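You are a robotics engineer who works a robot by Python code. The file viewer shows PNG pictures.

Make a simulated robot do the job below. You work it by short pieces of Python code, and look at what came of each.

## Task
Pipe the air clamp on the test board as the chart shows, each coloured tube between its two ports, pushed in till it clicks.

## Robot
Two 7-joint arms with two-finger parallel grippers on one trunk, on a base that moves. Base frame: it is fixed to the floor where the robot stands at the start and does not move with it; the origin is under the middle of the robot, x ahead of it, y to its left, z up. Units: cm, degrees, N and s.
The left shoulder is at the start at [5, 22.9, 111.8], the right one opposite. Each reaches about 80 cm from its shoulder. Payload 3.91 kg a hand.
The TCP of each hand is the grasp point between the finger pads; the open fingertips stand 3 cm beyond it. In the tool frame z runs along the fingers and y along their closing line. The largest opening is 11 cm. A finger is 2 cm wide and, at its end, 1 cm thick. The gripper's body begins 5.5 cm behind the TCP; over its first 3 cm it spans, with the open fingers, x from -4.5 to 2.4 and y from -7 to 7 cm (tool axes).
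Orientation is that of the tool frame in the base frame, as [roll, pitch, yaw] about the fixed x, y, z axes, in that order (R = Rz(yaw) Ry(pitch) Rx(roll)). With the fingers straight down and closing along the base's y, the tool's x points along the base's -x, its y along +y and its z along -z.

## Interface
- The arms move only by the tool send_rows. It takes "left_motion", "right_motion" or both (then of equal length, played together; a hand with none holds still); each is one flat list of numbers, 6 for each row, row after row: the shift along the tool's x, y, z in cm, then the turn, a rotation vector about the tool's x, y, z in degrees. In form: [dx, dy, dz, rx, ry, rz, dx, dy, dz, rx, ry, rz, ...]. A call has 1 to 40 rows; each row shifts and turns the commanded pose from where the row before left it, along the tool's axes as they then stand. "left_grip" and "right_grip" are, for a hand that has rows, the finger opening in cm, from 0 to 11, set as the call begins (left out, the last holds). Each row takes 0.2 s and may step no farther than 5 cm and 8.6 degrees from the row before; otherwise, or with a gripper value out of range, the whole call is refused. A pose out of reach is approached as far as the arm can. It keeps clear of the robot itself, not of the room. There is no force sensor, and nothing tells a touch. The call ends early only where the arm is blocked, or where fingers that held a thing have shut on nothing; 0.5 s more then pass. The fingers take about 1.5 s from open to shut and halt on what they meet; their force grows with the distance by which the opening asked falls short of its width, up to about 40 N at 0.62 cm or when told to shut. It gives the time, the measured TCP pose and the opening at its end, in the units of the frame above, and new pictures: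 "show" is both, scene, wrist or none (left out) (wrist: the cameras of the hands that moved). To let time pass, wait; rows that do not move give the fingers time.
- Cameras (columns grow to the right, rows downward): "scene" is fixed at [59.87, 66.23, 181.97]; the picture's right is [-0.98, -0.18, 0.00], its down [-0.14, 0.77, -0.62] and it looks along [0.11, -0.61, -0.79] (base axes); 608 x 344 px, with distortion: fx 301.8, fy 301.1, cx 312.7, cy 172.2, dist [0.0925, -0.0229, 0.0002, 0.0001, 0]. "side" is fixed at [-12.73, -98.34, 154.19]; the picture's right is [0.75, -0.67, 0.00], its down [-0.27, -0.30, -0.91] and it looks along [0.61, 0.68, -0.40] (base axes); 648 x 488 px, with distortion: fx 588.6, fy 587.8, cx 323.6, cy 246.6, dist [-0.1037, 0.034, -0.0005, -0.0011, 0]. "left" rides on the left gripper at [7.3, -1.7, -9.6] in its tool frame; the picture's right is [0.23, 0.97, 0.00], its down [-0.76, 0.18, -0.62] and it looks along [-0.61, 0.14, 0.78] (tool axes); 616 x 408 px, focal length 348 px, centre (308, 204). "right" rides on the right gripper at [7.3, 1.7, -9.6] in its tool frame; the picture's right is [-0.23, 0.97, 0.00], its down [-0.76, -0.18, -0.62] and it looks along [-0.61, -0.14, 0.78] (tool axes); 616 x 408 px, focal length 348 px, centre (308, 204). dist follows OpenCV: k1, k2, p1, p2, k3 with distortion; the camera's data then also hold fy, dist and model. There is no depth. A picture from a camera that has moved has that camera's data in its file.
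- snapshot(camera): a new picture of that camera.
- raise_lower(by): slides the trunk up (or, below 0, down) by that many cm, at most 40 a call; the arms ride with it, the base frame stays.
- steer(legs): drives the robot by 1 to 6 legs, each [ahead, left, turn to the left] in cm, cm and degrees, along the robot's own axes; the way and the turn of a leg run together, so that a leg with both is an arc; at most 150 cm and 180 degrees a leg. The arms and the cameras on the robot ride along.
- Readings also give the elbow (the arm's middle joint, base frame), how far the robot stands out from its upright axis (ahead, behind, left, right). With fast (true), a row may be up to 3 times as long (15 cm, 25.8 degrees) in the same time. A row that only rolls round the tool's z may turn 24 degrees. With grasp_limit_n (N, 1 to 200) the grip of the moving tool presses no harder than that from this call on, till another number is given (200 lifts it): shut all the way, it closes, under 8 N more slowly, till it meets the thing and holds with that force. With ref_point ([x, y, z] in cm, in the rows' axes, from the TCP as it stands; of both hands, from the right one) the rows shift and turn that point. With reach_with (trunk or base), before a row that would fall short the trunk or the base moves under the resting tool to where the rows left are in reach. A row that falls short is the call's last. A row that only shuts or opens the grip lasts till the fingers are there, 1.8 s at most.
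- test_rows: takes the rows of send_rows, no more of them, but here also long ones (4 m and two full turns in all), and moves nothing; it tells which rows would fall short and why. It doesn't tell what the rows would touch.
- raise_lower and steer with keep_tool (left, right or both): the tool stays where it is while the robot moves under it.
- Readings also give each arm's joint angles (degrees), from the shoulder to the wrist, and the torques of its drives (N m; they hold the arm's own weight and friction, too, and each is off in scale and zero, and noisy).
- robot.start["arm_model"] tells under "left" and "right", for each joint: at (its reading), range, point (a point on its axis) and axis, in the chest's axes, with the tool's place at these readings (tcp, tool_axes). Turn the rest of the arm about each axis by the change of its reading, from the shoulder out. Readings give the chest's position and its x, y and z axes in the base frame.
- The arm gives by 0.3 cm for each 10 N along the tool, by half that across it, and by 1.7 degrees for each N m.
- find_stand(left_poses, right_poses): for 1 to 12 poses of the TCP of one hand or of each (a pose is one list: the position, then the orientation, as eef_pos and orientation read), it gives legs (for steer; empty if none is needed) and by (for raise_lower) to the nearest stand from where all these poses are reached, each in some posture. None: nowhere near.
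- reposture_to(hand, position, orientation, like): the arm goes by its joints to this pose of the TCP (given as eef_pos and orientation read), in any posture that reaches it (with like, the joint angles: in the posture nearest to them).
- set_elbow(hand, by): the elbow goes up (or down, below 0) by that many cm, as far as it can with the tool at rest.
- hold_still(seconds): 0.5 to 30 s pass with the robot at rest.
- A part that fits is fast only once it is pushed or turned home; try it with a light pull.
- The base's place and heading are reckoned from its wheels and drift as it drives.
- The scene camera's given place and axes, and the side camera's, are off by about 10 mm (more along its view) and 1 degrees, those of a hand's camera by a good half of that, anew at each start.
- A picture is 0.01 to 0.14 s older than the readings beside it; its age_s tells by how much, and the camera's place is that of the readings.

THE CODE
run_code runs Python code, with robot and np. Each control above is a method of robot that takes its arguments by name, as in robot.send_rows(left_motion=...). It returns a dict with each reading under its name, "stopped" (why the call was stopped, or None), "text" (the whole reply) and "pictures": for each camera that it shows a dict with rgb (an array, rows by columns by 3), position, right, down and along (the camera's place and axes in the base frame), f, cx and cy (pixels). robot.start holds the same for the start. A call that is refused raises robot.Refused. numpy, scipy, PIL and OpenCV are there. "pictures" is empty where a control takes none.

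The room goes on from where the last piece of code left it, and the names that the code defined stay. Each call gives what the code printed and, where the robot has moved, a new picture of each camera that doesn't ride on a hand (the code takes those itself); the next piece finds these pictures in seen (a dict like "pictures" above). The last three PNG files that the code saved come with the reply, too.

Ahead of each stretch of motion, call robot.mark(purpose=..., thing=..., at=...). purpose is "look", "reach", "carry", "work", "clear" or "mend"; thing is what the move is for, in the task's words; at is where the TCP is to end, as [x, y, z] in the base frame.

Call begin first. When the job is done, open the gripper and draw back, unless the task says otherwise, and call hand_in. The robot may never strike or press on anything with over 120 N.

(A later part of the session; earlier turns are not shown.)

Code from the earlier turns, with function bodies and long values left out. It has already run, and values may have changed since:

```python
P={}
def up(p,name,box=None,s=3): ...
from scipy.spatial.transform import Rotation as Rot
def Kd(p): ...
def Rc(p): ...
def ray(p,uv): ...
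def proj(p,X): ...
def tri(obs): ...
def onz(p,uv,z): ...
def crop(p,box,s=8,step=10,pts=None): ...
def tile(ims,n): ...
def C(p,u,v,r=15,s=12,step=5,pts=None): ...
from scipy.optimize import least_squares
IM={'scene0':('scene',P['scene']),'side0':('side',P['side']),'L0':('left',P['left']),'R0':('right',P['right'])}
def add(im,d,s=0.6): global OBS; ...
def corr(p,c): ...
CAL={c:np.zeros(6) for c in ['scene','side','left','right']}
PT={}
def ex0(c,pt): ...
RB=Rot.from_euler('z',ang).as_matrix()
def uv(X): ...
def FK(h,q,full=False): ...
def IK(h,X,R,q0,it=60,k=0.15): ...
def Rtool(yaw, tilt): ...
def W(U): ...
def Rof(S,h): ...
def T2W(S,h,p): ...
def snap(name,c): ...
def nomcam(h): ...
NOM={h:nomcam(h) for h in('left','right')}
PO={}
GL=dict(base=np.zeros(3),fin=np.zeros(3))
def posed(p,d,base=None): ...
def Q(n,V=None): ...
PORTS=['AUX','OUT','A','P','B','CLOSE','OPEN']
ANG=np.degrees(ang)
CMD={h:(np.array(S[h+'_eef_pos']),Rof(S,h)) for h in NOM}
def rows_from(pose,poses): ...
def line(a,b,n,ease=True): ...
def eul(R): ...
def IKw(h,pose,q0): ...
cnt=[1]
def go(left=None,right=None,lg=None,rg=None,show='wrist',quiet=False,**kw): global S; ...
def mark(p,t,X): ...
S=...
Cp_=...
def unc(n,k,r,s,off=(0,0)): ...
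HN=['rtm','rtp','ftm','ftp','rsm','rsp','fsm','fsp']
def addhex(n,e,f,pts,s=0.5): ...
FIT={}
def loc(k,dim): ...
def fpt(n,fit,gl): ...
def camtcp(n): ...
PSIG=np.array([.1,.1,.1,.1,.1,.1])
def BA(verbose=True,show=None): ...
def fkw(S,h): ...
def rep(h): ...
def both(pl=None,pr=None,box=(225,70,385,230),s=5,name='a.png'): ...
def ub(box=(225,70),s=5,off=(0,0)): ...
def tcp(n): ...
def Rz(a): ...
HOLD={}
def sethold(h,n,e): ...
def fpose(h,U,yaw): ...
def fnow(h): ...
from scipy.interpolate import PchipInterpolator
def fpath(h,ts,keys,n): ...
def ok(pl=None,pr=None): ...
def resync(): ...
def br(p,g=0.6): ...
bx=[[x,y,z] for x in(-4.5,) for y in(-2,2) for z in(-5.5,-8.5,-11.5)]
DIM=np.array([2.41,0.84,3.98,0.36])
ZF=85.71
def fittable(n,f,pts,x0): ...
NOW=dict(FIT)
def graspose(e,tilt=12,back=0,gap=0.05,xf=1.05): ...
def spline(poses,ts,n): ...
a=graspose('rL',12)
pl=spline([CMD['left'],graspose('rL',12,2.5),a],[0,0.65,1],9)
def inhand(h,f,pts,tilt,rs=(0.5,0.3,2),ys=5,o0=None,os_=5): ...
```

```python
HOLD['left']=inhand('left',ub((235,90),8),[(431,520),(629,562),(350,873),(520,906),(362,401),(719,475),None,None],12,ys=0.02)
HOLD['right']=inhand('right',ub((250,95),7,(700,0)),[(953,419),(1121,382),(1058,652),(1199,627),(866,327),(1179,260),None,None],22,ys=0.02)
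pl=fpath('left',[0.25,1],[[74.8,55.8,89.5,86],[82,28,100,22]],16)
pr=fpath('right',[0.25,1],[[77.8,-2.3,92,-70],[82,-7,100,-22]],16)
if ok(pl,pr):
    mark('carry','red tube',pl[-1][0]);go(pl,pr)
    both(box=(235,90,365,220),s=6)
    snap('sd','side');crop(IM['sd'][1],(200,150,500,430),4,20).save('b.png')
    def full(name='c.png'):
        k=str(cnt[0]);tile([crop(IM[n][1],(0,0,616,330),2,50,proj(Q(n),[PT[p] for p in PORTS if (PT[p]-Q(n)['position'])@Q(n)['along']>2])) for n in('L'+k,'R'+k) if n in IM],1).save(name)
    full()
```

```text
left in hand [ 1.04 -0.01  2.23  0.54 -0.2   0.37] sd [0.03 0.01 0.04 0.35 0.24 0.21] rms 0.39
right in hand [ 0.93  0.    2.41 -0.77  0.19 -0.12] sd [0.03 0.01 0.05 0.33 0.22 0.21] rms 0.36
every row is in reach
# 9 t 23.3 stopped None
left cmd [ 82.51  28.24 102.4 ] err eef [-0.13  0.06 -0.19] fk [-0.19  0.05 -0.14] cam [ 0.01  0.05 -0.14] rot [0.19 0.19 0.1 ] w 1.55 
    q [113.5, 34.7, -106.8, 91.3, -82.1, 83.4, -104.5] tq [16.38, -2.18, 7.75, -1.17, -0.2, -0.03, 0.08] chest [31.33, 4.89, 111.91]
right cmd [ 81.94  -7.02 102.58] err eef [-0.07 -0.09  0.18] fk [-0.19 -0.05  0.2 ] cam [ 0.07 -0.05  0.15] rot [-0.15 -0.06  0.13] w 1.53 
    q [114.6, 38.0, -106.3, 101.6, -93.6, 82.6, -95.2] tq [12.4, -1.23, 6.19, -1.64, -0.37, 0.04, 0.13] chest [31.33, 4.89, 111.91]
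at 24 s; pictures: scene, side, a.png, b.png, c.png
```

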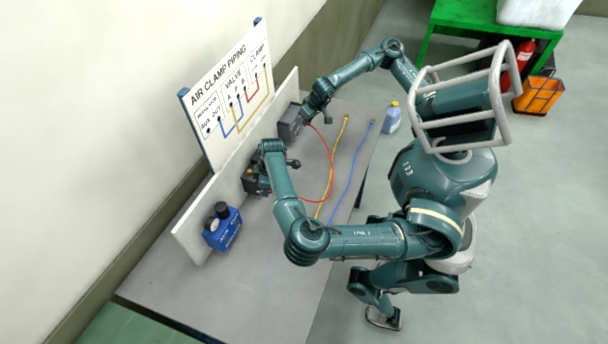

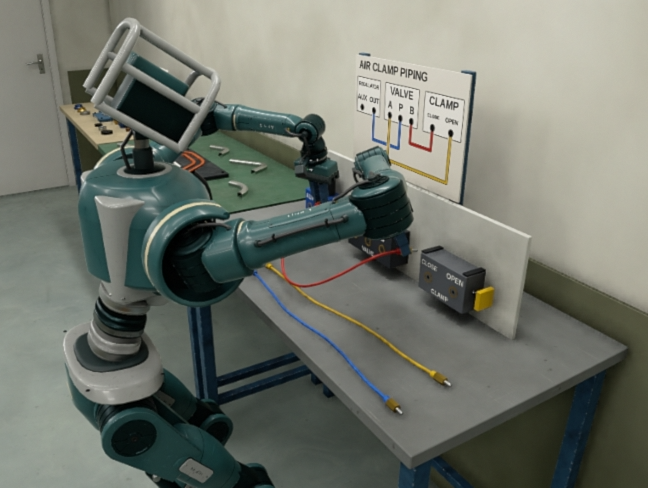

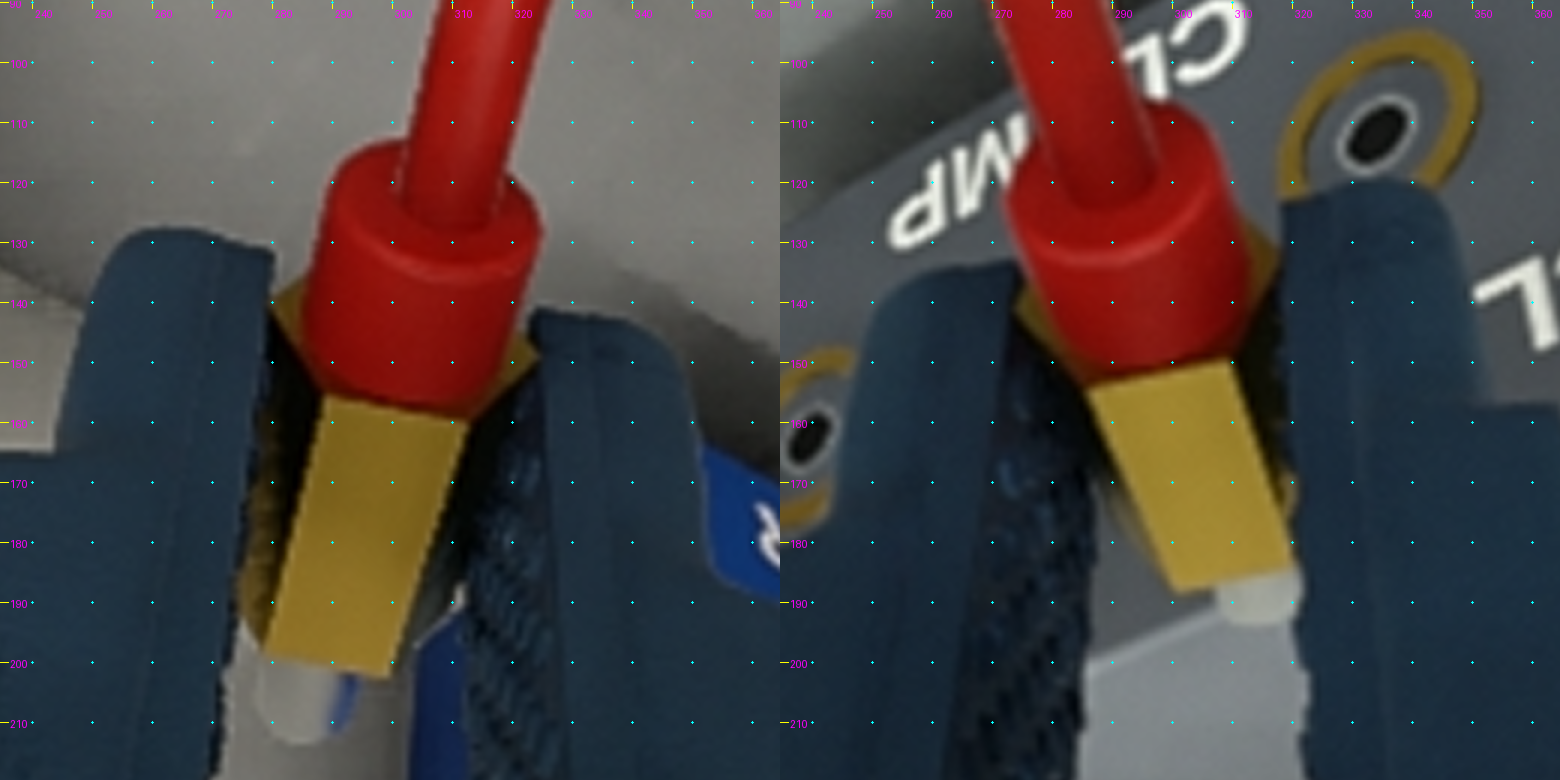

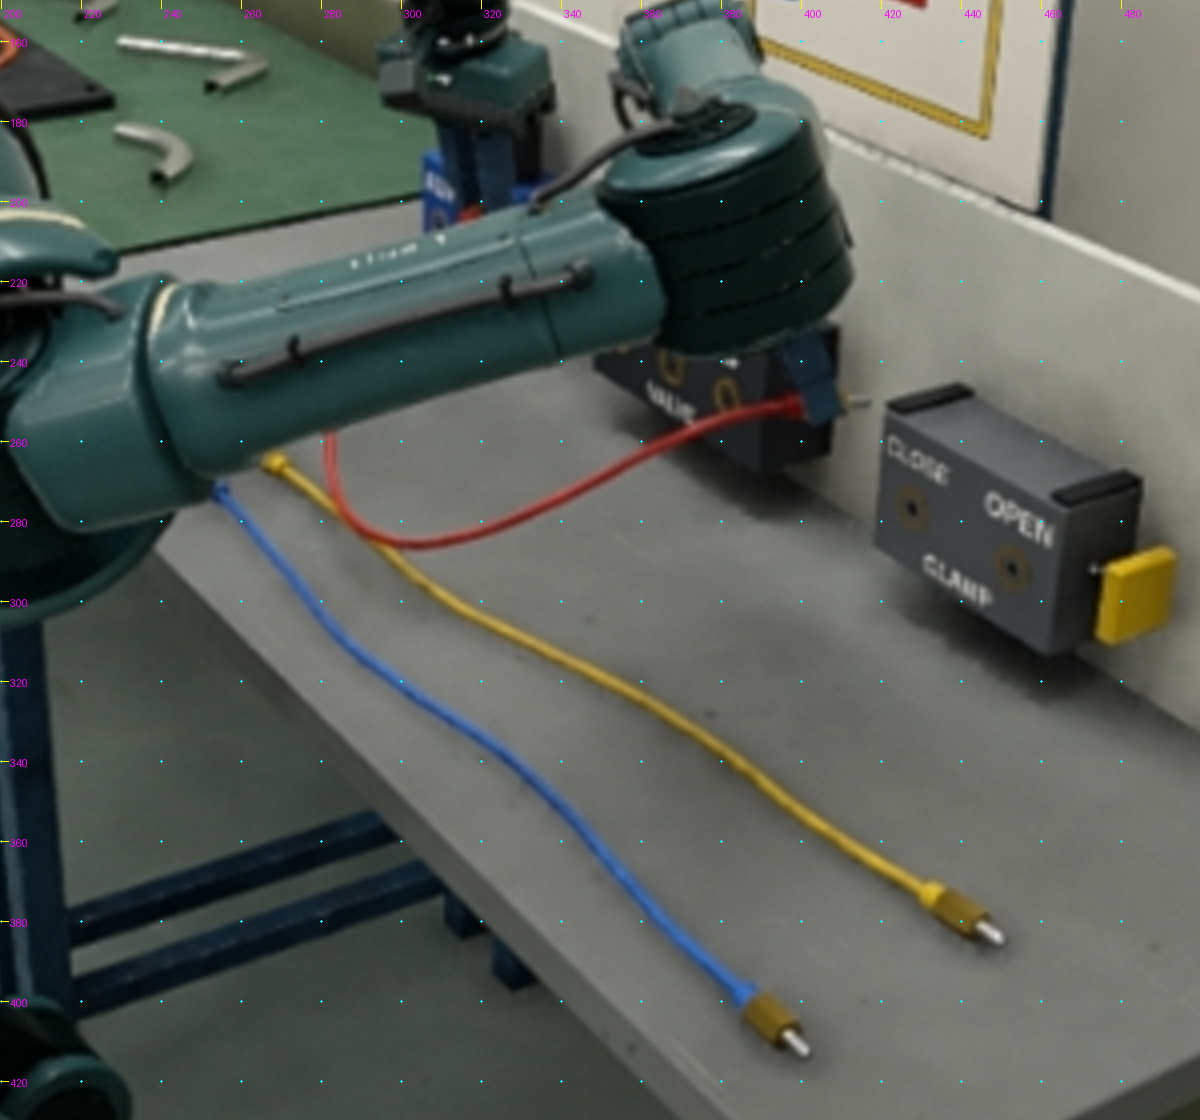

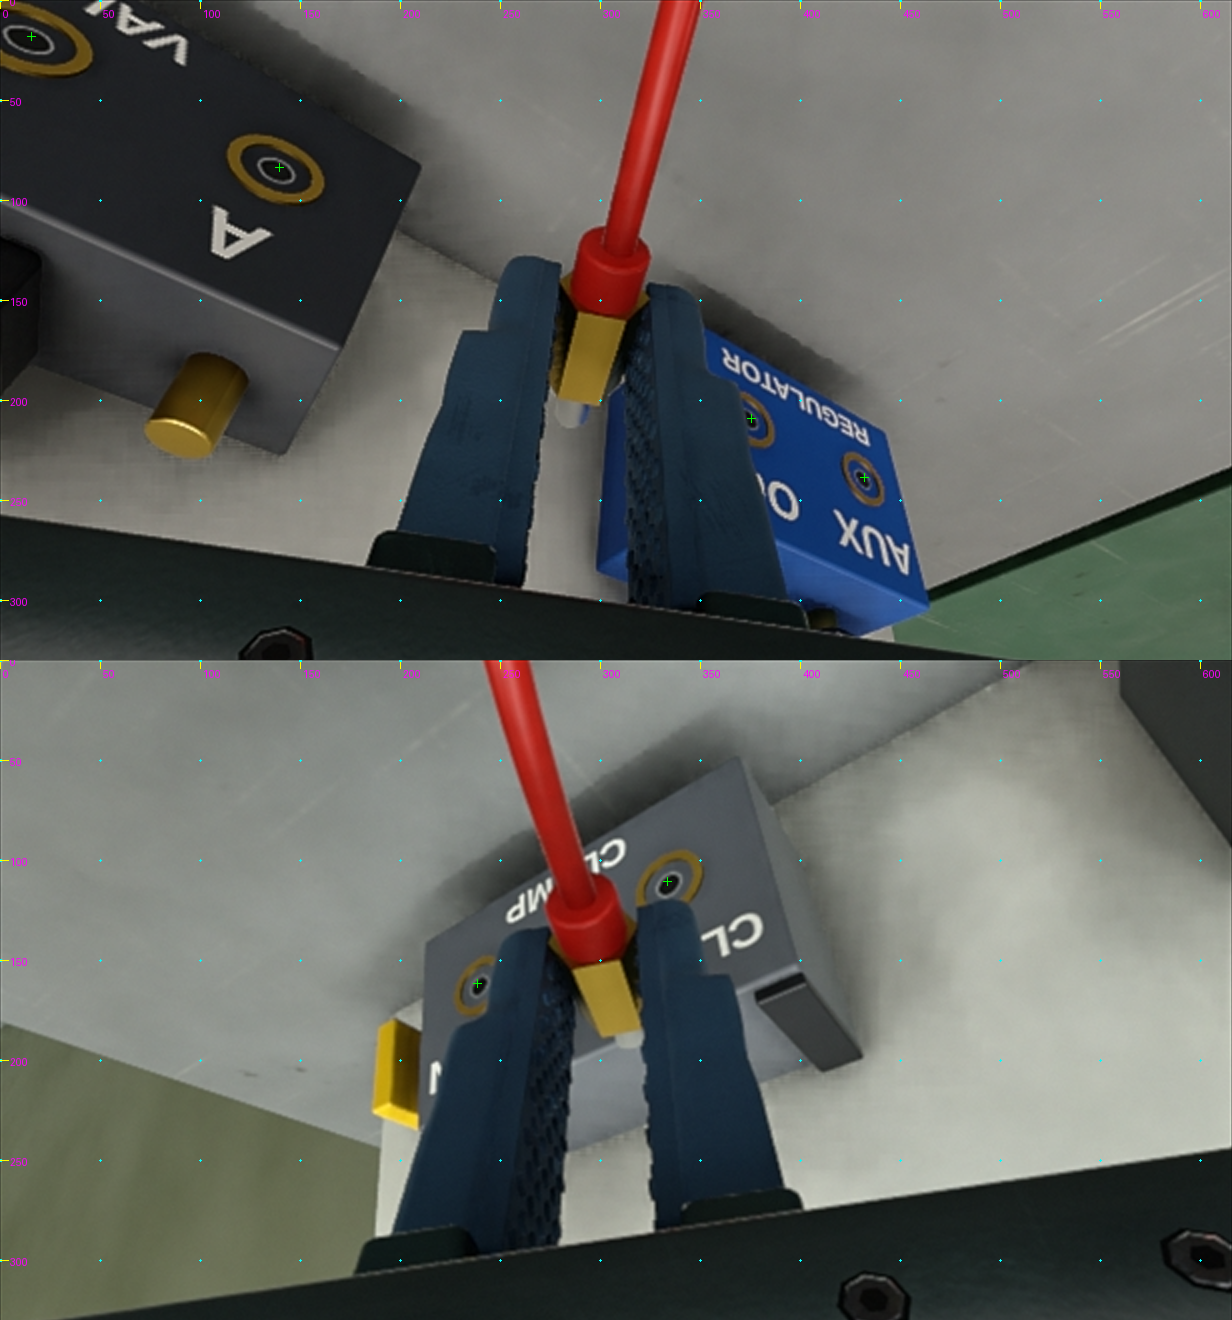

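```python
def fkw(S,h):
    x,r=FK(h,S[h+'_joint angles']);R=np.array(S['chest axes']).T
    return np.array(S['chest position'])+R@x,R@r
HOLD['left']=(np.array([1.02,0,2.25]),Rtool(0,12).T);HOLD['right']=(np.array([0.95,0,2.37]),Rtool(0,22).T)
def pre(p,gap):
    U=uv(PT[p]);return [U[0]-4.0-gap,U[1],U[2],0.1]
pl=fpath('left',[0.6,1],[[83.5,13,96.5,4],pre('B',1.6)],11)
pr=fpath('right',[0.6,1],[[83.5,-8.3,96.5,-4],pre('CLOSE',1.6)],11)
if ok(pl,pr):
    mark('carry','red tube',pl[-1][0]);go(pl,pr)
    full()
    both(proj(Q('L10'),PT['B']),proj(Q('R10'),PT['CLOSE']),box=(245,130,355,260),s=7)
    tile([Cp_('L9',['A'],16,12,5),Cp_('L9',['P'],16,12,5),Cp_('L9',['OUT'],16,12,5),Cp_('L9',['AUX'],16,12,5),Cp_('R9',['CLOSE'],16,12,5),Cp_('R9',['OPEN'],16,12,5),Cp_('R6b',['OPEN'],16,12,5)],4).save('b.png')
```

```text
every row is in reach
# 10 t 26.5 stopped None
left cmd [84.44  9.27 94.71] err eef [ 0.06 -0.03 -0.39] fk [ 0.01 -0.06 -0.18] cam [ 0.16 -0.06 -0.19] rot [-0.1   0.1   0.07] w 1.55 
    q [101.6, 5.2, -105.6, 71.2, -85.0, 75.1, -115.0] tq [17.34, -0.52, 6.97, -1.06, -0.29, -0.11, 0.15] chest [31.33, 4.89, 111.93]
right cmd [83.96 -8.56 94.86] err eef [ 0.2   0.05 -0.01] fk [-0.    0.08  0.1 ] cam [ 0.09 -0.08 -0.1 ] rot [-0.09  0.1  -0.15] w 1.53 
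    q [105.9, 42.7, -109.9, 100.8, -99.6, 67.6, -118.9] tq [12.32, -1.2, 6.51, -0.51, -0.26, -0.16, 0.13] chest [31.33, 4.89, 111.93]
at 26 s; pictures: scene, side, c.png, a.png, b.png
```

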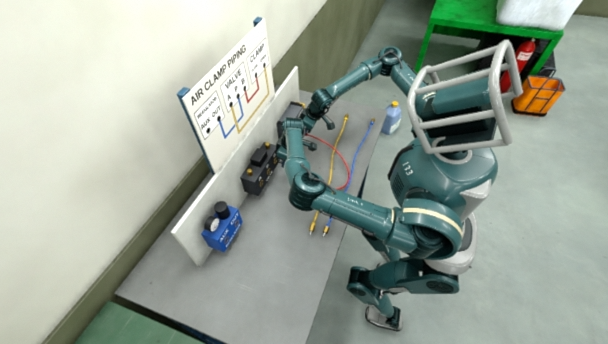

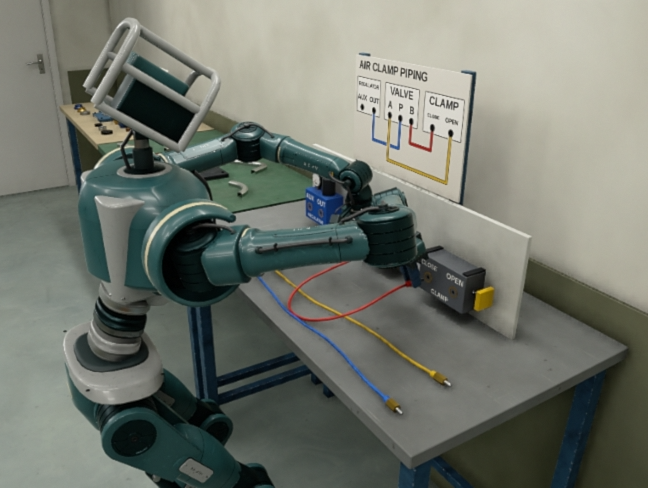

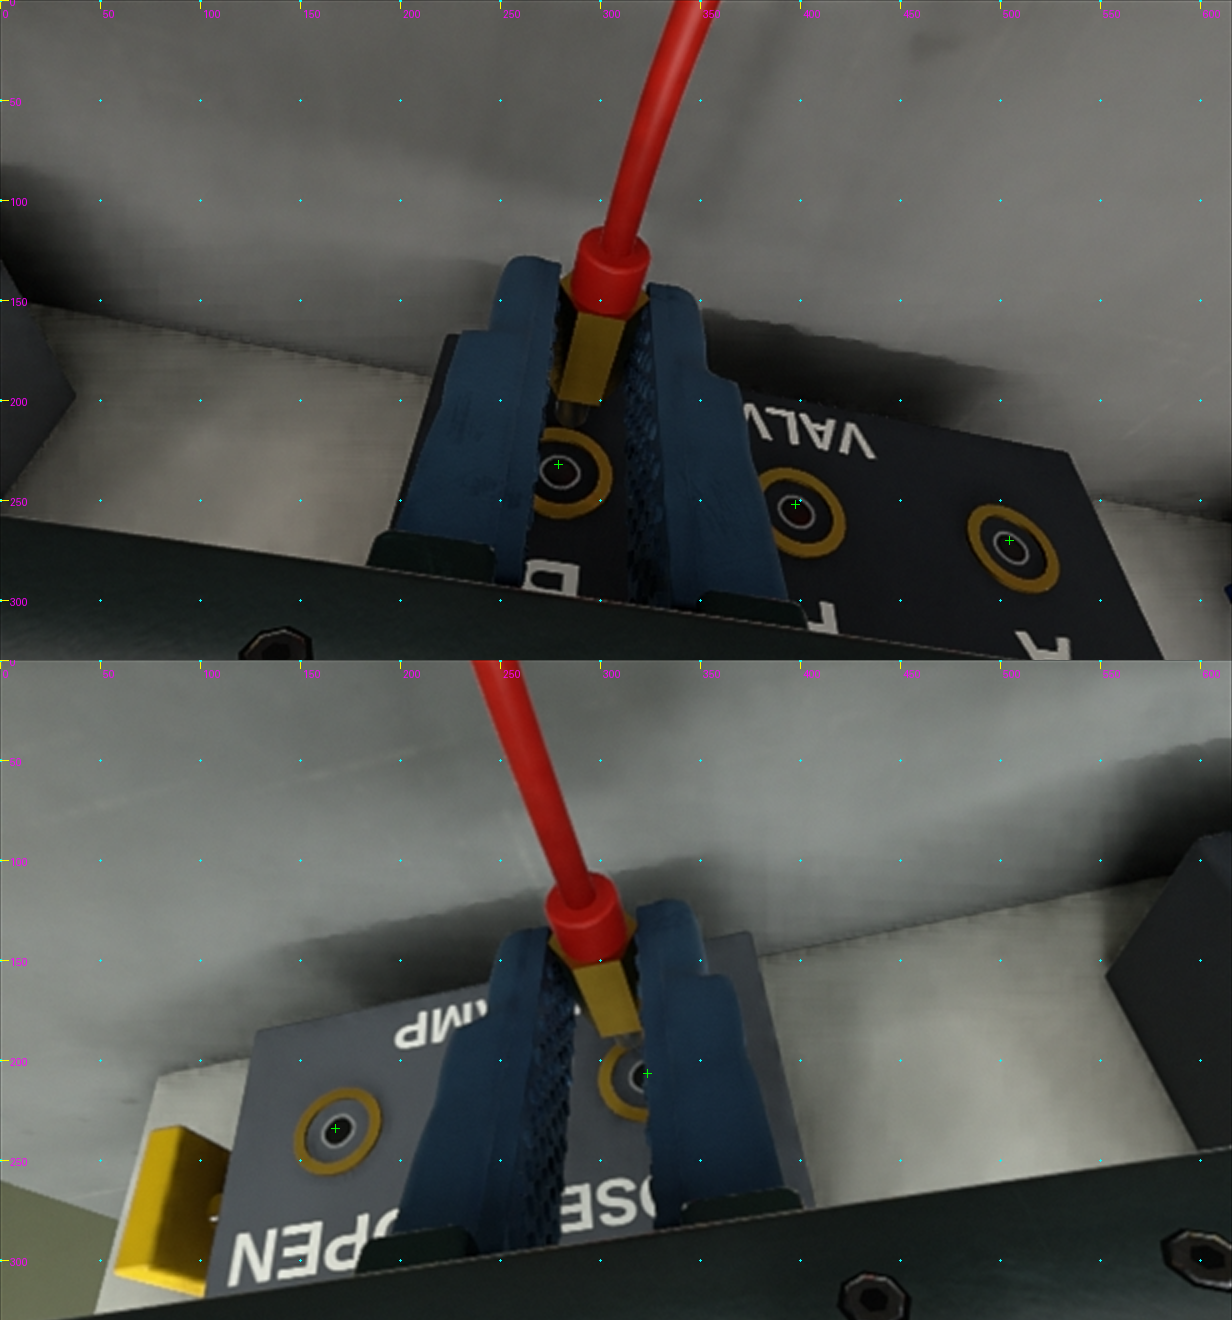

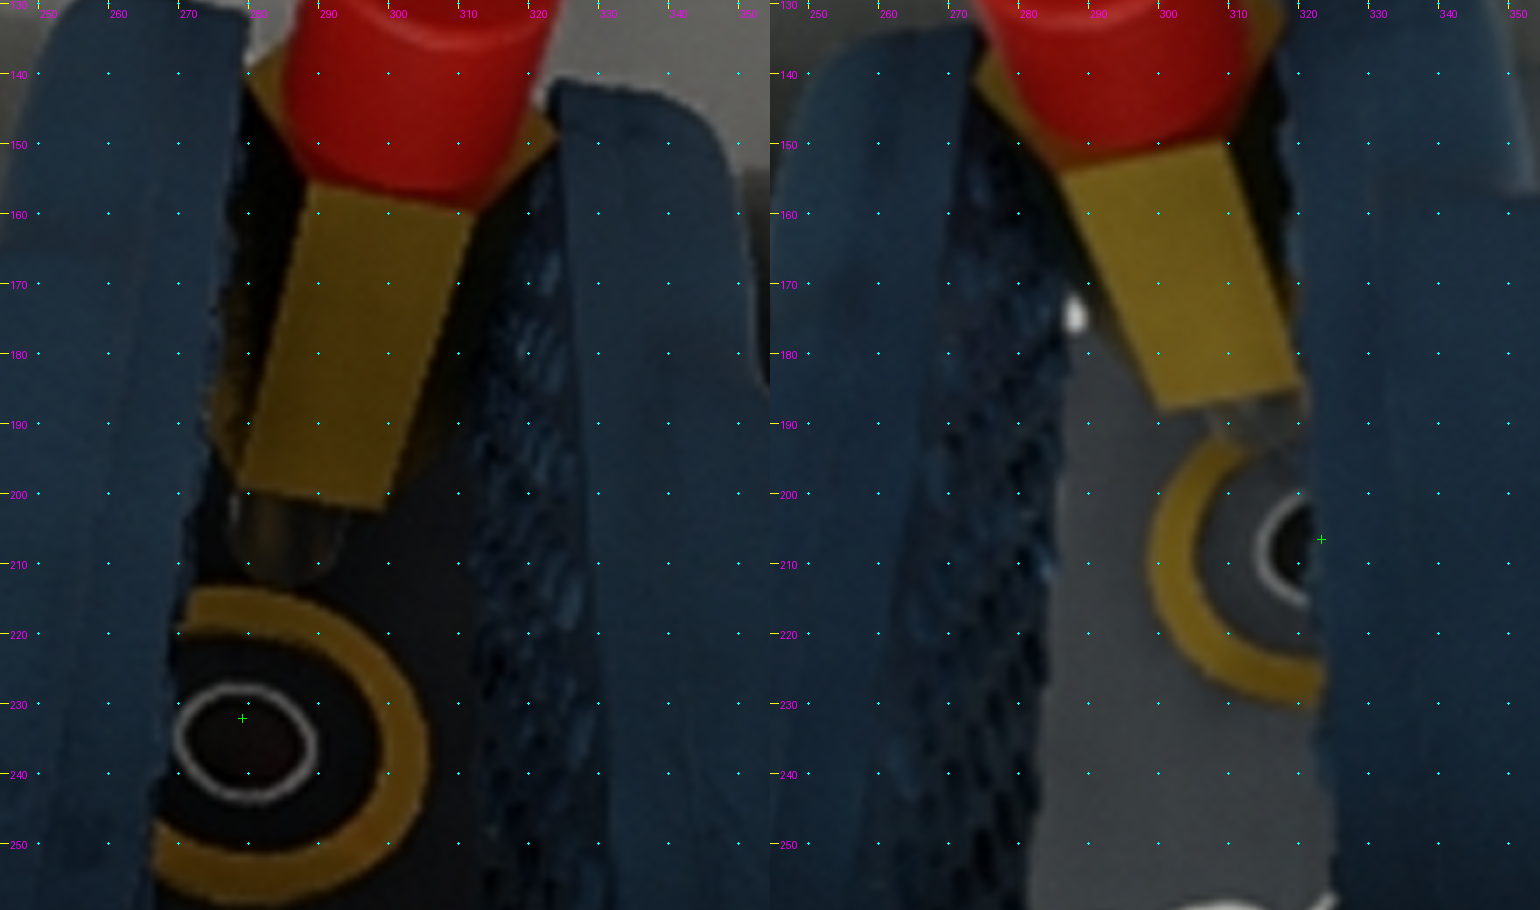

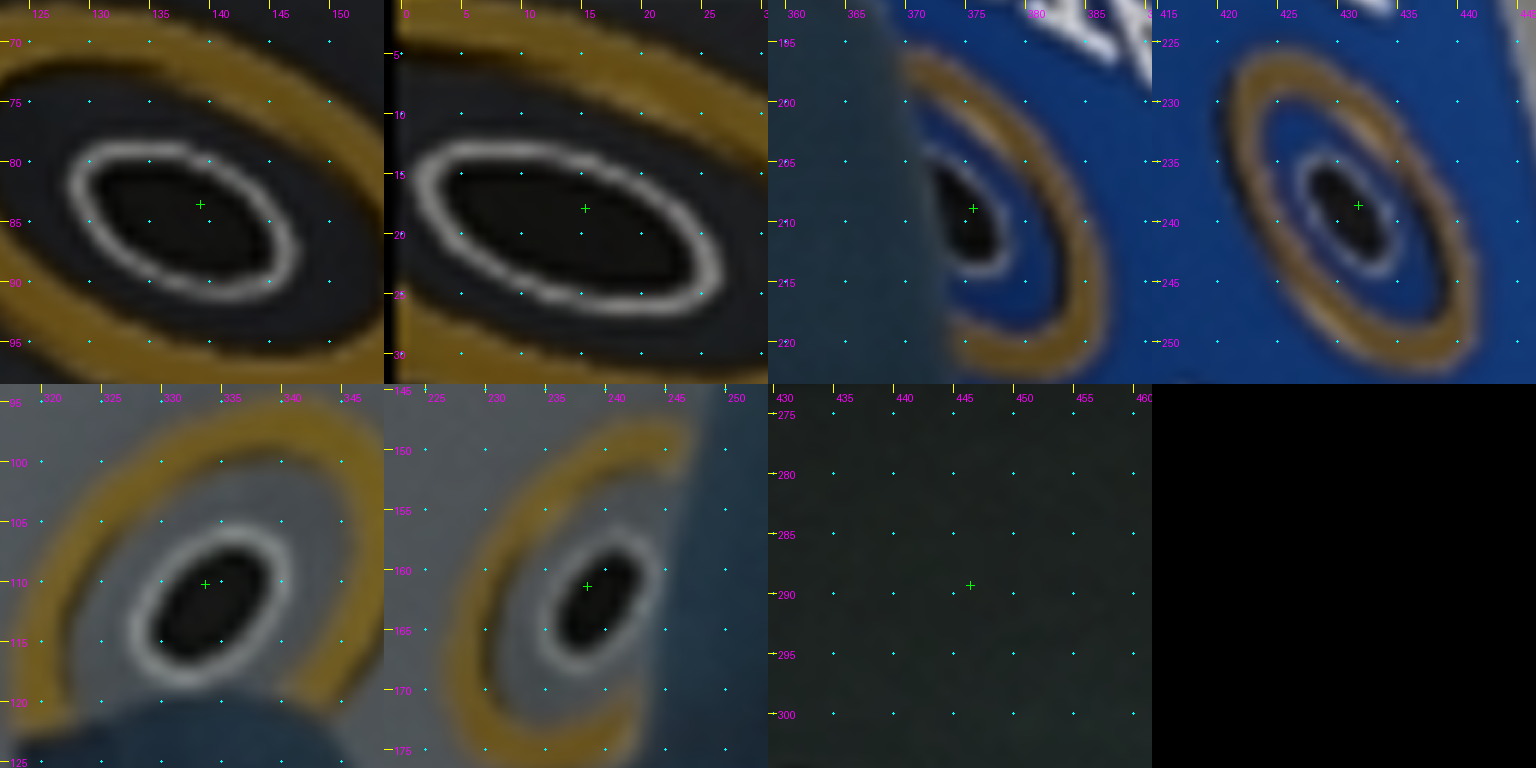

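```python
from scipy.ndimage import map_coordinates
from scipy.optimize import minimize
def ring(n,p,rad=8,store=True):
    q=Q(n);g=IM[n][1]['rgb'].astype(float).min(2)**0.7;th=np.linspace(0,2*np.pi,72,endpoint=False)
    c=proj(q,PT[p])[0];cir=lambda r:proj(q,PT[p]+r*(np.outer(np.cos(th),RB[:,1])+np.outer(np.sin(th),RB[:,2])))
    def sc(d,cs):
        v=[map_coordinates(g,(k+d).T[::-1],order=1,mode='nearest') for k in cs];return -np.clip(np.minimum(v[1]-v[0],v[1]-v[2])*0.3+0.7*(v[1]-(v[0]+v[2])/2),0,None).mean()
    CS=lambda r:[cir(r-0.09),cir(r),cir(r+0.09)]
    cs=CS(0.42);best=min((sc(np.array([a,b]),cs),a,b) for a in np.arange(-rad,rad+.1,1) for b in np.arange(-rad,rad+.1,1))
    x0=np.array(best[1:]);s=minimize(lambda x:sc(x,cs),x0,method='Nelder-Mead',options=dict(initial_simplex=[x0,x0+[.6,0],x0+[0,.6]]))
    rb=min((sc(s.x,CS(r)),r) for r in np.arange(.37,.47,.005))[1]
    print(n,p,'off',s.x.round(2),'score',round(-s.fun,1),'r',round(rb,3))
    if store:add(n,{p:c+s.x},0.25)
    return c+s.x
for n,ps in [('L9',['A','P','OUT','AUX']),('R9',['CLOSE','OPEN']),('L10',['A','P','B']),('R10',['CLOSE','OPEN'])]:
    for p in ps:ring(n,p)
BA(show=6)
def offs(h,n,p):
    X,R=tcp(n);o,Rf=HOLD[h];tip=X+R@(o+Rf[:,0]*4.0);d=uv(PT[p]-tip);ax=uv(R@Rf[:,0])
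    print(h,p,'port-tip',d.round(2),'axis deg',np.degrees(ax[1:]).round(1),'true-cmd',uv(X-CMD[h][0]).round(2));return d
dl=offs('left','L10','B');dr=offs('right','R10','CLOSE')
```

```text
L9 A off [-1.44  1.07] score 8.2 r 0.45
L9 P off [-1.24  1.55] score 9.9 r 0.445
L9 OUT off [5.9  8.36] score 1.9 r 0.425
L9 AUX off [-1.07  0.68] score 2.9 r 0.44
R9 CLOSE off [0.42 1.68] score 4.4 r 0.455
R9 OPEN off [0.55 1.34] score 2.2 r 0.45
L10 A off [0.64 3.2 ] score 7.8 r 0.45
L10 P off [0.51 3.25] score 8.1 r 0.45
L10 B off [0.44 3.29] score 8.5 r 0.45
R10 CLOSE off [-0.43  0.91] score 3.9 r 0.415
R10 OPEN off [0.96 0.97] score 6.8 r 0.445
cost 49.7 {'base': (array([0.04, 0.22, 0.13]), array([0.15, 0.22, 0.13])), 'fin': (array([-0.04,  0.07, -0.01]), array([0.01, 0.03, 0.05])), 'dim': (array([2.4 , 0.83, 4.01, 0.32]), array([0.02, 0.01, 0.09, 0.09])), 'z': (array([85.77]), array([0.1]))} [ 0.1  0.3  0.1 -0.2  0.2  0.1  0.1  0.1  0.2 -0.   0.2  0.1 -0.2 -0.  -0.   0.   0.2 -0.   0.  -0.  -0.5 -0.6  0.3  0.   0.3 -0. ]
scene [-0.35 -0.4  -0.76  0.16 -0.39  0.06] [0.72 0.71 0.4  0.33 0.34 0.26]
side [ 0.7   0.86  1.05 -0.09  0.25 -0.59] [0.44 0.53 0.5  0.19 0.16 0.22]
left [ 0.45 -0.06  0.58  0.26 -0.03 -0.03] [0.03 0.04 0.08 0.1  0.1  0.06]
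right [ 0.17 -0.04  0.67 -0.86  0.33 -0.02] [0.03 0.04 0.08 0.11 0.12 0.06]
A [89.46 21.31 92.41] [0.07 0.05 0.09]
AUX [89.4  45.6  92.37] [0.1  0.12 0.1 ]
B [89.51  9.28 92.41] [0.07 0.06 0.09]
CLOSE [89.54 -8.56 92.41] [0.08 0.06 0.09]
OPEN [ 89.55 -16.97  92.42] [0.08 0.09 0.09]
OUT [89.55 40.1  92.5 ] [0.1 0.1 0.1]
P [89.5  15.31 92.41] [0.07 0.05 0.09]
rL [76.83 57.31] 90.3 [0.06 0.11 0.25]
rR [77.12 -1.78] -90.0 [0.05 0.1  0.27]
yL [66.53 27.37] 97.4 [0.12 0.13 2.12]
yR [ 72.73 -31.36] -85.0 [0.08 0.13 1.  ]
bL [61.5  26.13] 90.8 [0.12 0.14 2.  ]
bR [ 60.45 -32.89] -90.5 [0.1  0.14 1.  ]
L4 rms 0.2 [ 0.08  0.01  0.04  0.03 -0.01 -0.02]
R4 rms 0.18 [-0.03  0.02  0.04  0.    0.   -0.01]
L9 rms 0.31 [-0.02  0.01 -0.03 -0.04  0.02  0.05]
R9 rms 0.04 [-0.01 -0.02 -0.06  0.01  0.02  0.01]
L10 rms 0.03 [-0.01 -0.02 -0.07 -0.02  0.02 -0.  ]
R10 rms 0.05 [-0.04  0.04  0.05  0.02 -0.01 -0.02]
left B port-tip [1.45 0.08 0.38] axis deg [ 0.2 -0. ] true-cmd [ 0.15 -0.09 -0.27]
right CLOSE port-tip [1.52 0.06 0.15] axis deg [-0.   0.1] true-cmd [ 0.05 -0.05 -0.05]
at 26 s; pictures: none, as the robot has not moved
```

```python
def ring(n,p,rad=6,store=True,sig=0.25):
    q=Q(n);g=IM[n][1]['rgb'].astype(float).min(2)**0.7;th=np.linspace(0,2*np.pi,72,endpoint=False)
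    c=proj(q,PT[p])[0];cir=lambda r:proj(q,PT[p]+r*(np.outer(np.cos(th),RB[:,1])+np.outer(np.sin(th),RB[:,2])))
    cs=[cir(0.36),cir(0.45),cir(0.54)]
    def sc(d):
        v=[map_coordinates(g,(k+d).T[::-1],order=1,mode='nearest') for k in cs];return -np.clip(np.minimum(v[1]-v[0],v[1]-v[2])*0.3+0.7*(v[1]-(v[0]+v[2])/2),0,None).mean()
    best=min((sc(np.array([a,b])),a,b) for a in np.arange(-rad,rad+.1,1) for b in np.arange(-rad,rad+.1,1))
    x0=np.array(best[1:]);s=minimize(sc,x0,method='Nelder-Mead',options=dict(initial_simplex=[x0,x0+[.6,0],x0+[0,.6]]))
    print(n,p,'off',s.x.round(2),'score',round(-s.fun,1))
    if store:add(n,{p:c+s.x},sig)
    return c+s.x
PT['OUT']=W([89.4,39.25,92.4])
for n,ps in [('L9',['A','P','OUT','AUX']),('R9',['CLOSE','OPEN']),('L10',['A','P','B']),('R10',['CLOSE','OPEN'])]:
    for p in ps:ring(n,p,2)
BA(show=4)
dl=offs('left','L10','B');dr=offs('right','R10','CLOSE')
for n,a,b in [('solenoid front top R',(380,213),(255.5,193)),('L',(366.3,207.3),(302,199.7))]:
    X,r=tri([(Q('side0'),a),(Q('L1'),b)]);print(n,uv(X).round(1),r)
for h,d in(('left',dl),('right',dr)):print(h,'box corners seated',uv(T2W(S,h,[[-4.5,0,-5.5],[-4.5,0,-9],[-1,0,3]]))+d+[1.6,0,0])
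```

```text
L9 A off [-0.04 -0.01] score 11.6
L9 P off [-0.05 -0.02] score 13.9
L9 OUT off [-0.94 -1.13] score 2.9
L9 AUX off [ 0.17 -0.45] score 3.4
R9 CLOSE off [-0.05  0.06] score 5.9
R9 OPEN off [ 0.18 -0.07] score 3.0
L10 A off [0.   0.05] score 11.8
L10 P off [-0.04 -0.05] score 12.0
L10 B off [0.   0.01] score 12.6
R10 CLOSE off [ 0.67 -0.18] score 3.7
R10 OPEN off [0.09 0.05] score 8.2
cost 28.3 {'base': (array([0.04, 0.2 , 0.15]), array([0.15, 0.22, 0.13])), 'fin': (array([-0.04,  0.07, -0.01]), array([0.01, 0.03, 0.05])), 'dim': (array([2.4 , 0.83, 4.01, 0.32]), array([0.02, 0.01, 0.09, 0.09])), 'z': (array([85.77]), array([0.1]))} [-0.   0.3  0.1 -0.2  0.2  0.   0.1  0.   0.2 -0.   0.2  0.1 -0.2 -0.  -0.   0.   0.2 -0.   0.  -0.  -0.4 -0.6  0.3  0.1  0.3 -0. ]
scene [-0.17 -0.46 -0.64  0.13 -0.46  0.11] [0.72 0.7  0.4  0.32 0.34 0.26]
side [ 0.68  0.61  0.99 -0.19  0.27 -0.52] [0.44 0.51 0.5  0.19 0.16 0.22]
left [ 0.45 -0.07  0.57  0.24 -0.05 -0.  ] [0.03 0.04 0.08 0.1  0.1  0.06]
right [ 0.17 -0.04  0.67 -0.87  0.33 -0.01] [0.03 0.04 0.08 0.11 0.12 0.06]
A [89.48 21.33 92.39] [0.07 0.05 0.09]
AUX [89.4  45.65 92.38] [0.1  0.11 0.09]
B [89.52  9.28 92.38] [0.07 0.06 0.09]
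CLOSE [89.58 -8.56 92.38] [0.08 0.06 0.09]
OPEN [ 89.6  -17.    92.39] [0.08 0.09 0.09]
OUT [89.41 39.2  92.38] [0.09 0.09 0.09]
P [89.5  15.31 92.38] [0.07 0.05 0.09]
rL [76.82 57.3 ] 90.3 [0.06 0.11 0.25]
rR [77.12 -1.78] -90.0 [0.05 0.1  0.27]
yL [66.53 27.36] 97.4 [0.12 0.13 2.11]
yR [ 72.73 -31.36] -85.0 [0.08 0.13 1.  ]
bL [61.5  26.12] 90.8 [0.12 0.14 2.  ]
bR [ 60.45 -32.89] -90.5 [0.1  0.14 1.  ]
L9 rms 0.02 [-0.03  0.04  0.    0.02  0.01 -0.  ]
R9 rms 0.03 [-0.03  0.02 -0.02  0.    0.02  0.  ]
L10 rms 0.01 [-0.03 -0.02 -0.08 -0.01  0.03 -0.01]
R10 rms 0.04 [ 0.01 -0.01  0.01  0.02 -0.01 -0.01]
left B port-tip [1.48 0.08 0.37] axis deg [ 0.2 -0. ] true-cmd [ 0.13 -0.09 -0.28]
right CLOSE port-tip [1.5  0.1  0.16] axis deg [-0.   0.1] true-cmd [ 0.11 -0.09 -0.09]
solenoid front top R [ 90.8  12.4 100.8] [array([-0.3,  0.2]), array([-0.3,  0.6])]
L [ 90.8  18.3 100.4] [array([-0.3,  0.2]), array([-0.3,  0.6])]
left box corners seated [[ 90.85093227   9.34297792 100.99646321]
 [ 90.12920269   9.34674372 104.42123944]
 [ 89.1789407    9.32271491  91.95743486]]
right box corners seated [[ 89.37958604  -8.40482114 101.79294583]
 [ 88.07413232  -8.39839336 105.04036777]
 [ 89.30254685  -8.4196376   92.60089244]]
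at 26 s; pictures: none, as the robot has not moved
```

```python
def sh(h,d,n=3):
    X,R=CMD[h];return line(CMD[h],(X+W(d),R),n)
pl=sh('left',dl-[0.35,0,0.03]);pr=sh('right',dr-[0.35,0,0])
mark('work','red tube into B and CLOSE',pl[-1][0]+W([2,0,0]));go(pl,pr)
def local(h,n,ps,p,rad=6):
    # pose of this picture only, against the mapped ports
    PO[n]=np.zeros(6);u=np.array([ring(n,k,rad) for k in ps])
    def r(x):return np.r_[(proj(Q(n,(CAL,{n:x},GL)),[PT[k] for k in ps])-u).ravel()/0.2,x/PSIG]
    s=least_squares(r,np.zeros(6));PO[n]=s.x;print('  po',s.x.round(2),'res',(s.fun[:u.size]*.2).round(1));return offs(h,n,p)
dl=local('left','L11',['A','P','B'],'B');dr=local('right','R11',['OPEN','CLOSE'],'CLOSE')
def both(pl=None,pr=None,box=(245,120,355,250),s=7,name='a.png'):
    k=str(cnt[0]);tile([crop(br(IM[n][1]),box,s,10,p) for n,p in(('L'+k,pl),('R'+k,pr)) if n in IM],2).save(name)
both(proj(Q('L11'),PT['B']),proj(Q('R11'),PT['CLOSE']))
```

```text
# 11 t 27.5 stopped None
left cmd [85.57  9.36 95.05] err eef [ 0.14 -0.03 -0.25] fk [ 0.14 -0.09 -0.08] cam [ 0.24  0.07 -0.02] rot [-0.1   0.2   0.17] w 1.55 
    q [101.3, 4.1, -105.2, 67.2, -84.4, 75.7, -117.8] tq [17.8, -1.16, 6.86, -0.51, -0.17, -0.03, 0.11] chest [31.33, 4.88, 111.93]
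right cmd [85.11 -8.46 95.02] err eef [-0.05  0.07  0.07] fk [-0.04  0.08  0.24] cam [ 0.07  0.02 -0.01] rot [-0.09  0.1  -0.25] w 1.53 
    q [105.6, 41.3, -109.4, 97.8, -98.6, 67.7, -120.4] tq [12.51, -0.51, 6.33, -0.51, -0.32, -0.26, 0.13] chest [31.33, 4.88, 111.93]
L11 A off [4.05 2.47] score 11.4
L11 P off [3.74 2.37] score 11.8
L11 B off [3.48 2.32] score 7.4
  po [-0.01 -0.15 -0.1  -0.06  0.03 -0.02] res [-0. -0. -0.  0. -0.  0.]
left B port-tip [ 0.23  0.01 -0.11] axis deg [ 0.3 -0.1] true-cmd [ 0.26 -0.1  -0.13]
R11 OPEN off [ 0.13 -1.54] score 8.4
R11 CLOSE off [-0.31 -1.57] score 3.8
  po [ 0.    0.01  0.08 -0.01 -0.02 -0.  ] res [-0.  0.  0.  0.]
right CLOSE port-tip [ 0.4  -0.11 -0.15] axis deg [-0.1 -0.1] true-cmd [0.07 0.03 0.07]
at 28 s; pictures: scene, side, a.png
```

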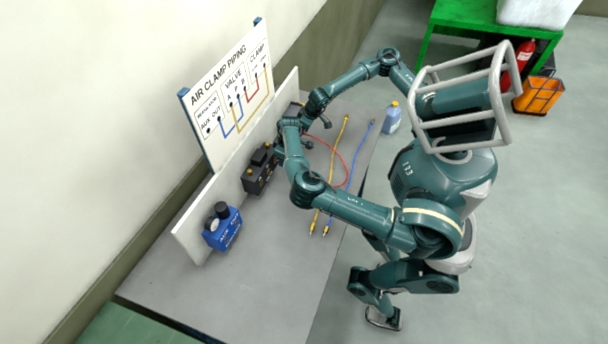

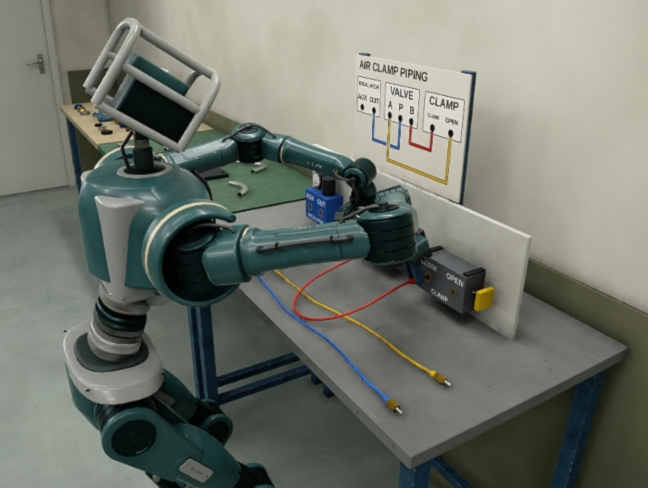

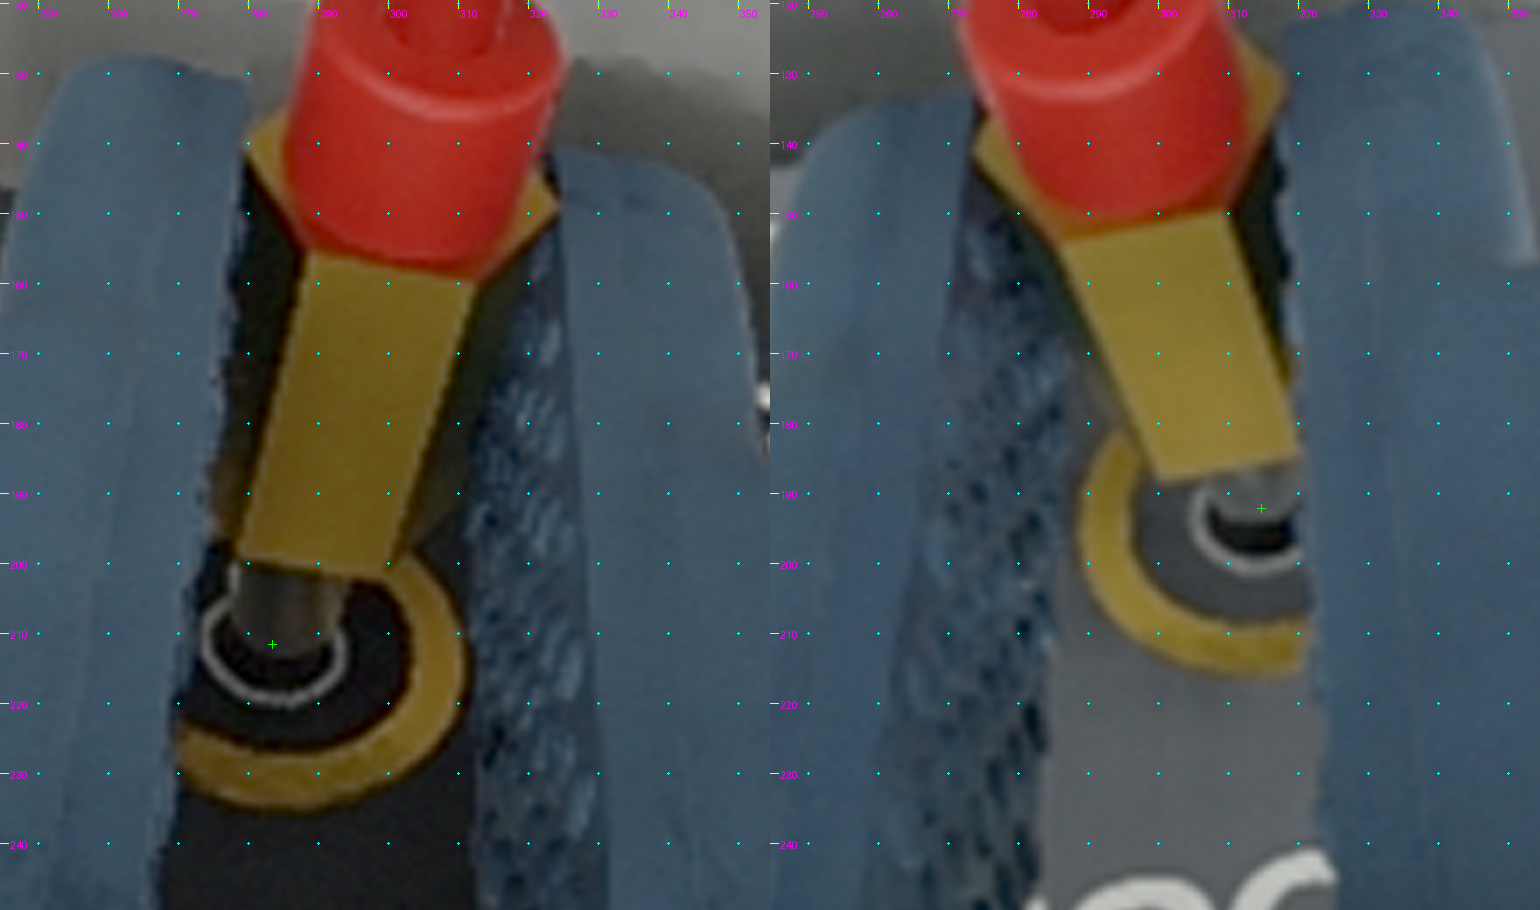

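```python
def push(h,d,over=0.1,n=6,k=0.85):
    X,R=CMD[h];L=d[0]+1.6+over;a=min(max(d[0],0.15),0.6)
    return [(X+W([s,d[1]*k,d[2]*k]),R) for s in np.r_[a*0.6,np.linspace(a+0.1,L,n)]]
pl=push('left',dl);pr=push('right',dr);go(pl,pr)
dl=local('left','L12',['A','P'],'B');dr=local('right','R12',['OPEN'],'CLOSE')
both(proj(Q('L12'),PT['B']),proj(Q('R12'),PT['CLOSE']),box=(245,100,355,230))
```

```text
# 12 t 29.2 stopped None
left cmd [87.5   9.37 94.95] err eef [-0.45 -0.04  0.03] fk [-0.54 -0.14 -0.09] cam [-0.51 -0.16 -0.03] rot [-0.    0.7  -0.01] w 1.55 
    q [100.2, 2.3, -104.8, 61.5, -83.7, 76.5, -121.6] tq [18.47, 0.15, 6.11, -3.69, -1.43, -1.07, 0.06] chest [31.07, 4.82, 111.73]
right cmd [87.21 -8.56 94.89] err eef [-0.67  0.07  0.18] fk [-0.68 -0.02  0.15] cam [-0.61  0.18  0.04] rot [-0.19  0.7  -0.19] w 1.53 
    q [104.5, 39.3, -108.9, 92.8, -97.0, 67.5, -123.9] tq [14.08, -1.0, 7.26, -4.37, -1.82, -1.43, 0.04] chest [31.07, 4.82, 111.73]
L12 A off [-1.12 -0.55] score 11.3
L12 P off [-1.02 -0.73] score 12.5
  po [ 0.01  0.04  0.03 -0.01 -0.    0.03] res [ 0.  -0.1 -0.   0.1]
left B port-tip [-0.91  0.02 -0.12] axis deg [ 0.2 -0.6] true-cmd [-0.51 -0.11  0.  ]
R12 OPEN off [ 2.67 -3.28] score 9.1
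  po [-0.01 -0.1   0.14 -0.05 -0.02 -0.02] res [-0.  0.]
right CLOSE port-tip [-1.01 -0.06 -0.1 ] axis deg [-0.  -0.7] true-cmd [-0.6   0.07  0.19]
at 29 s; pictures: scene, side, a.png
```

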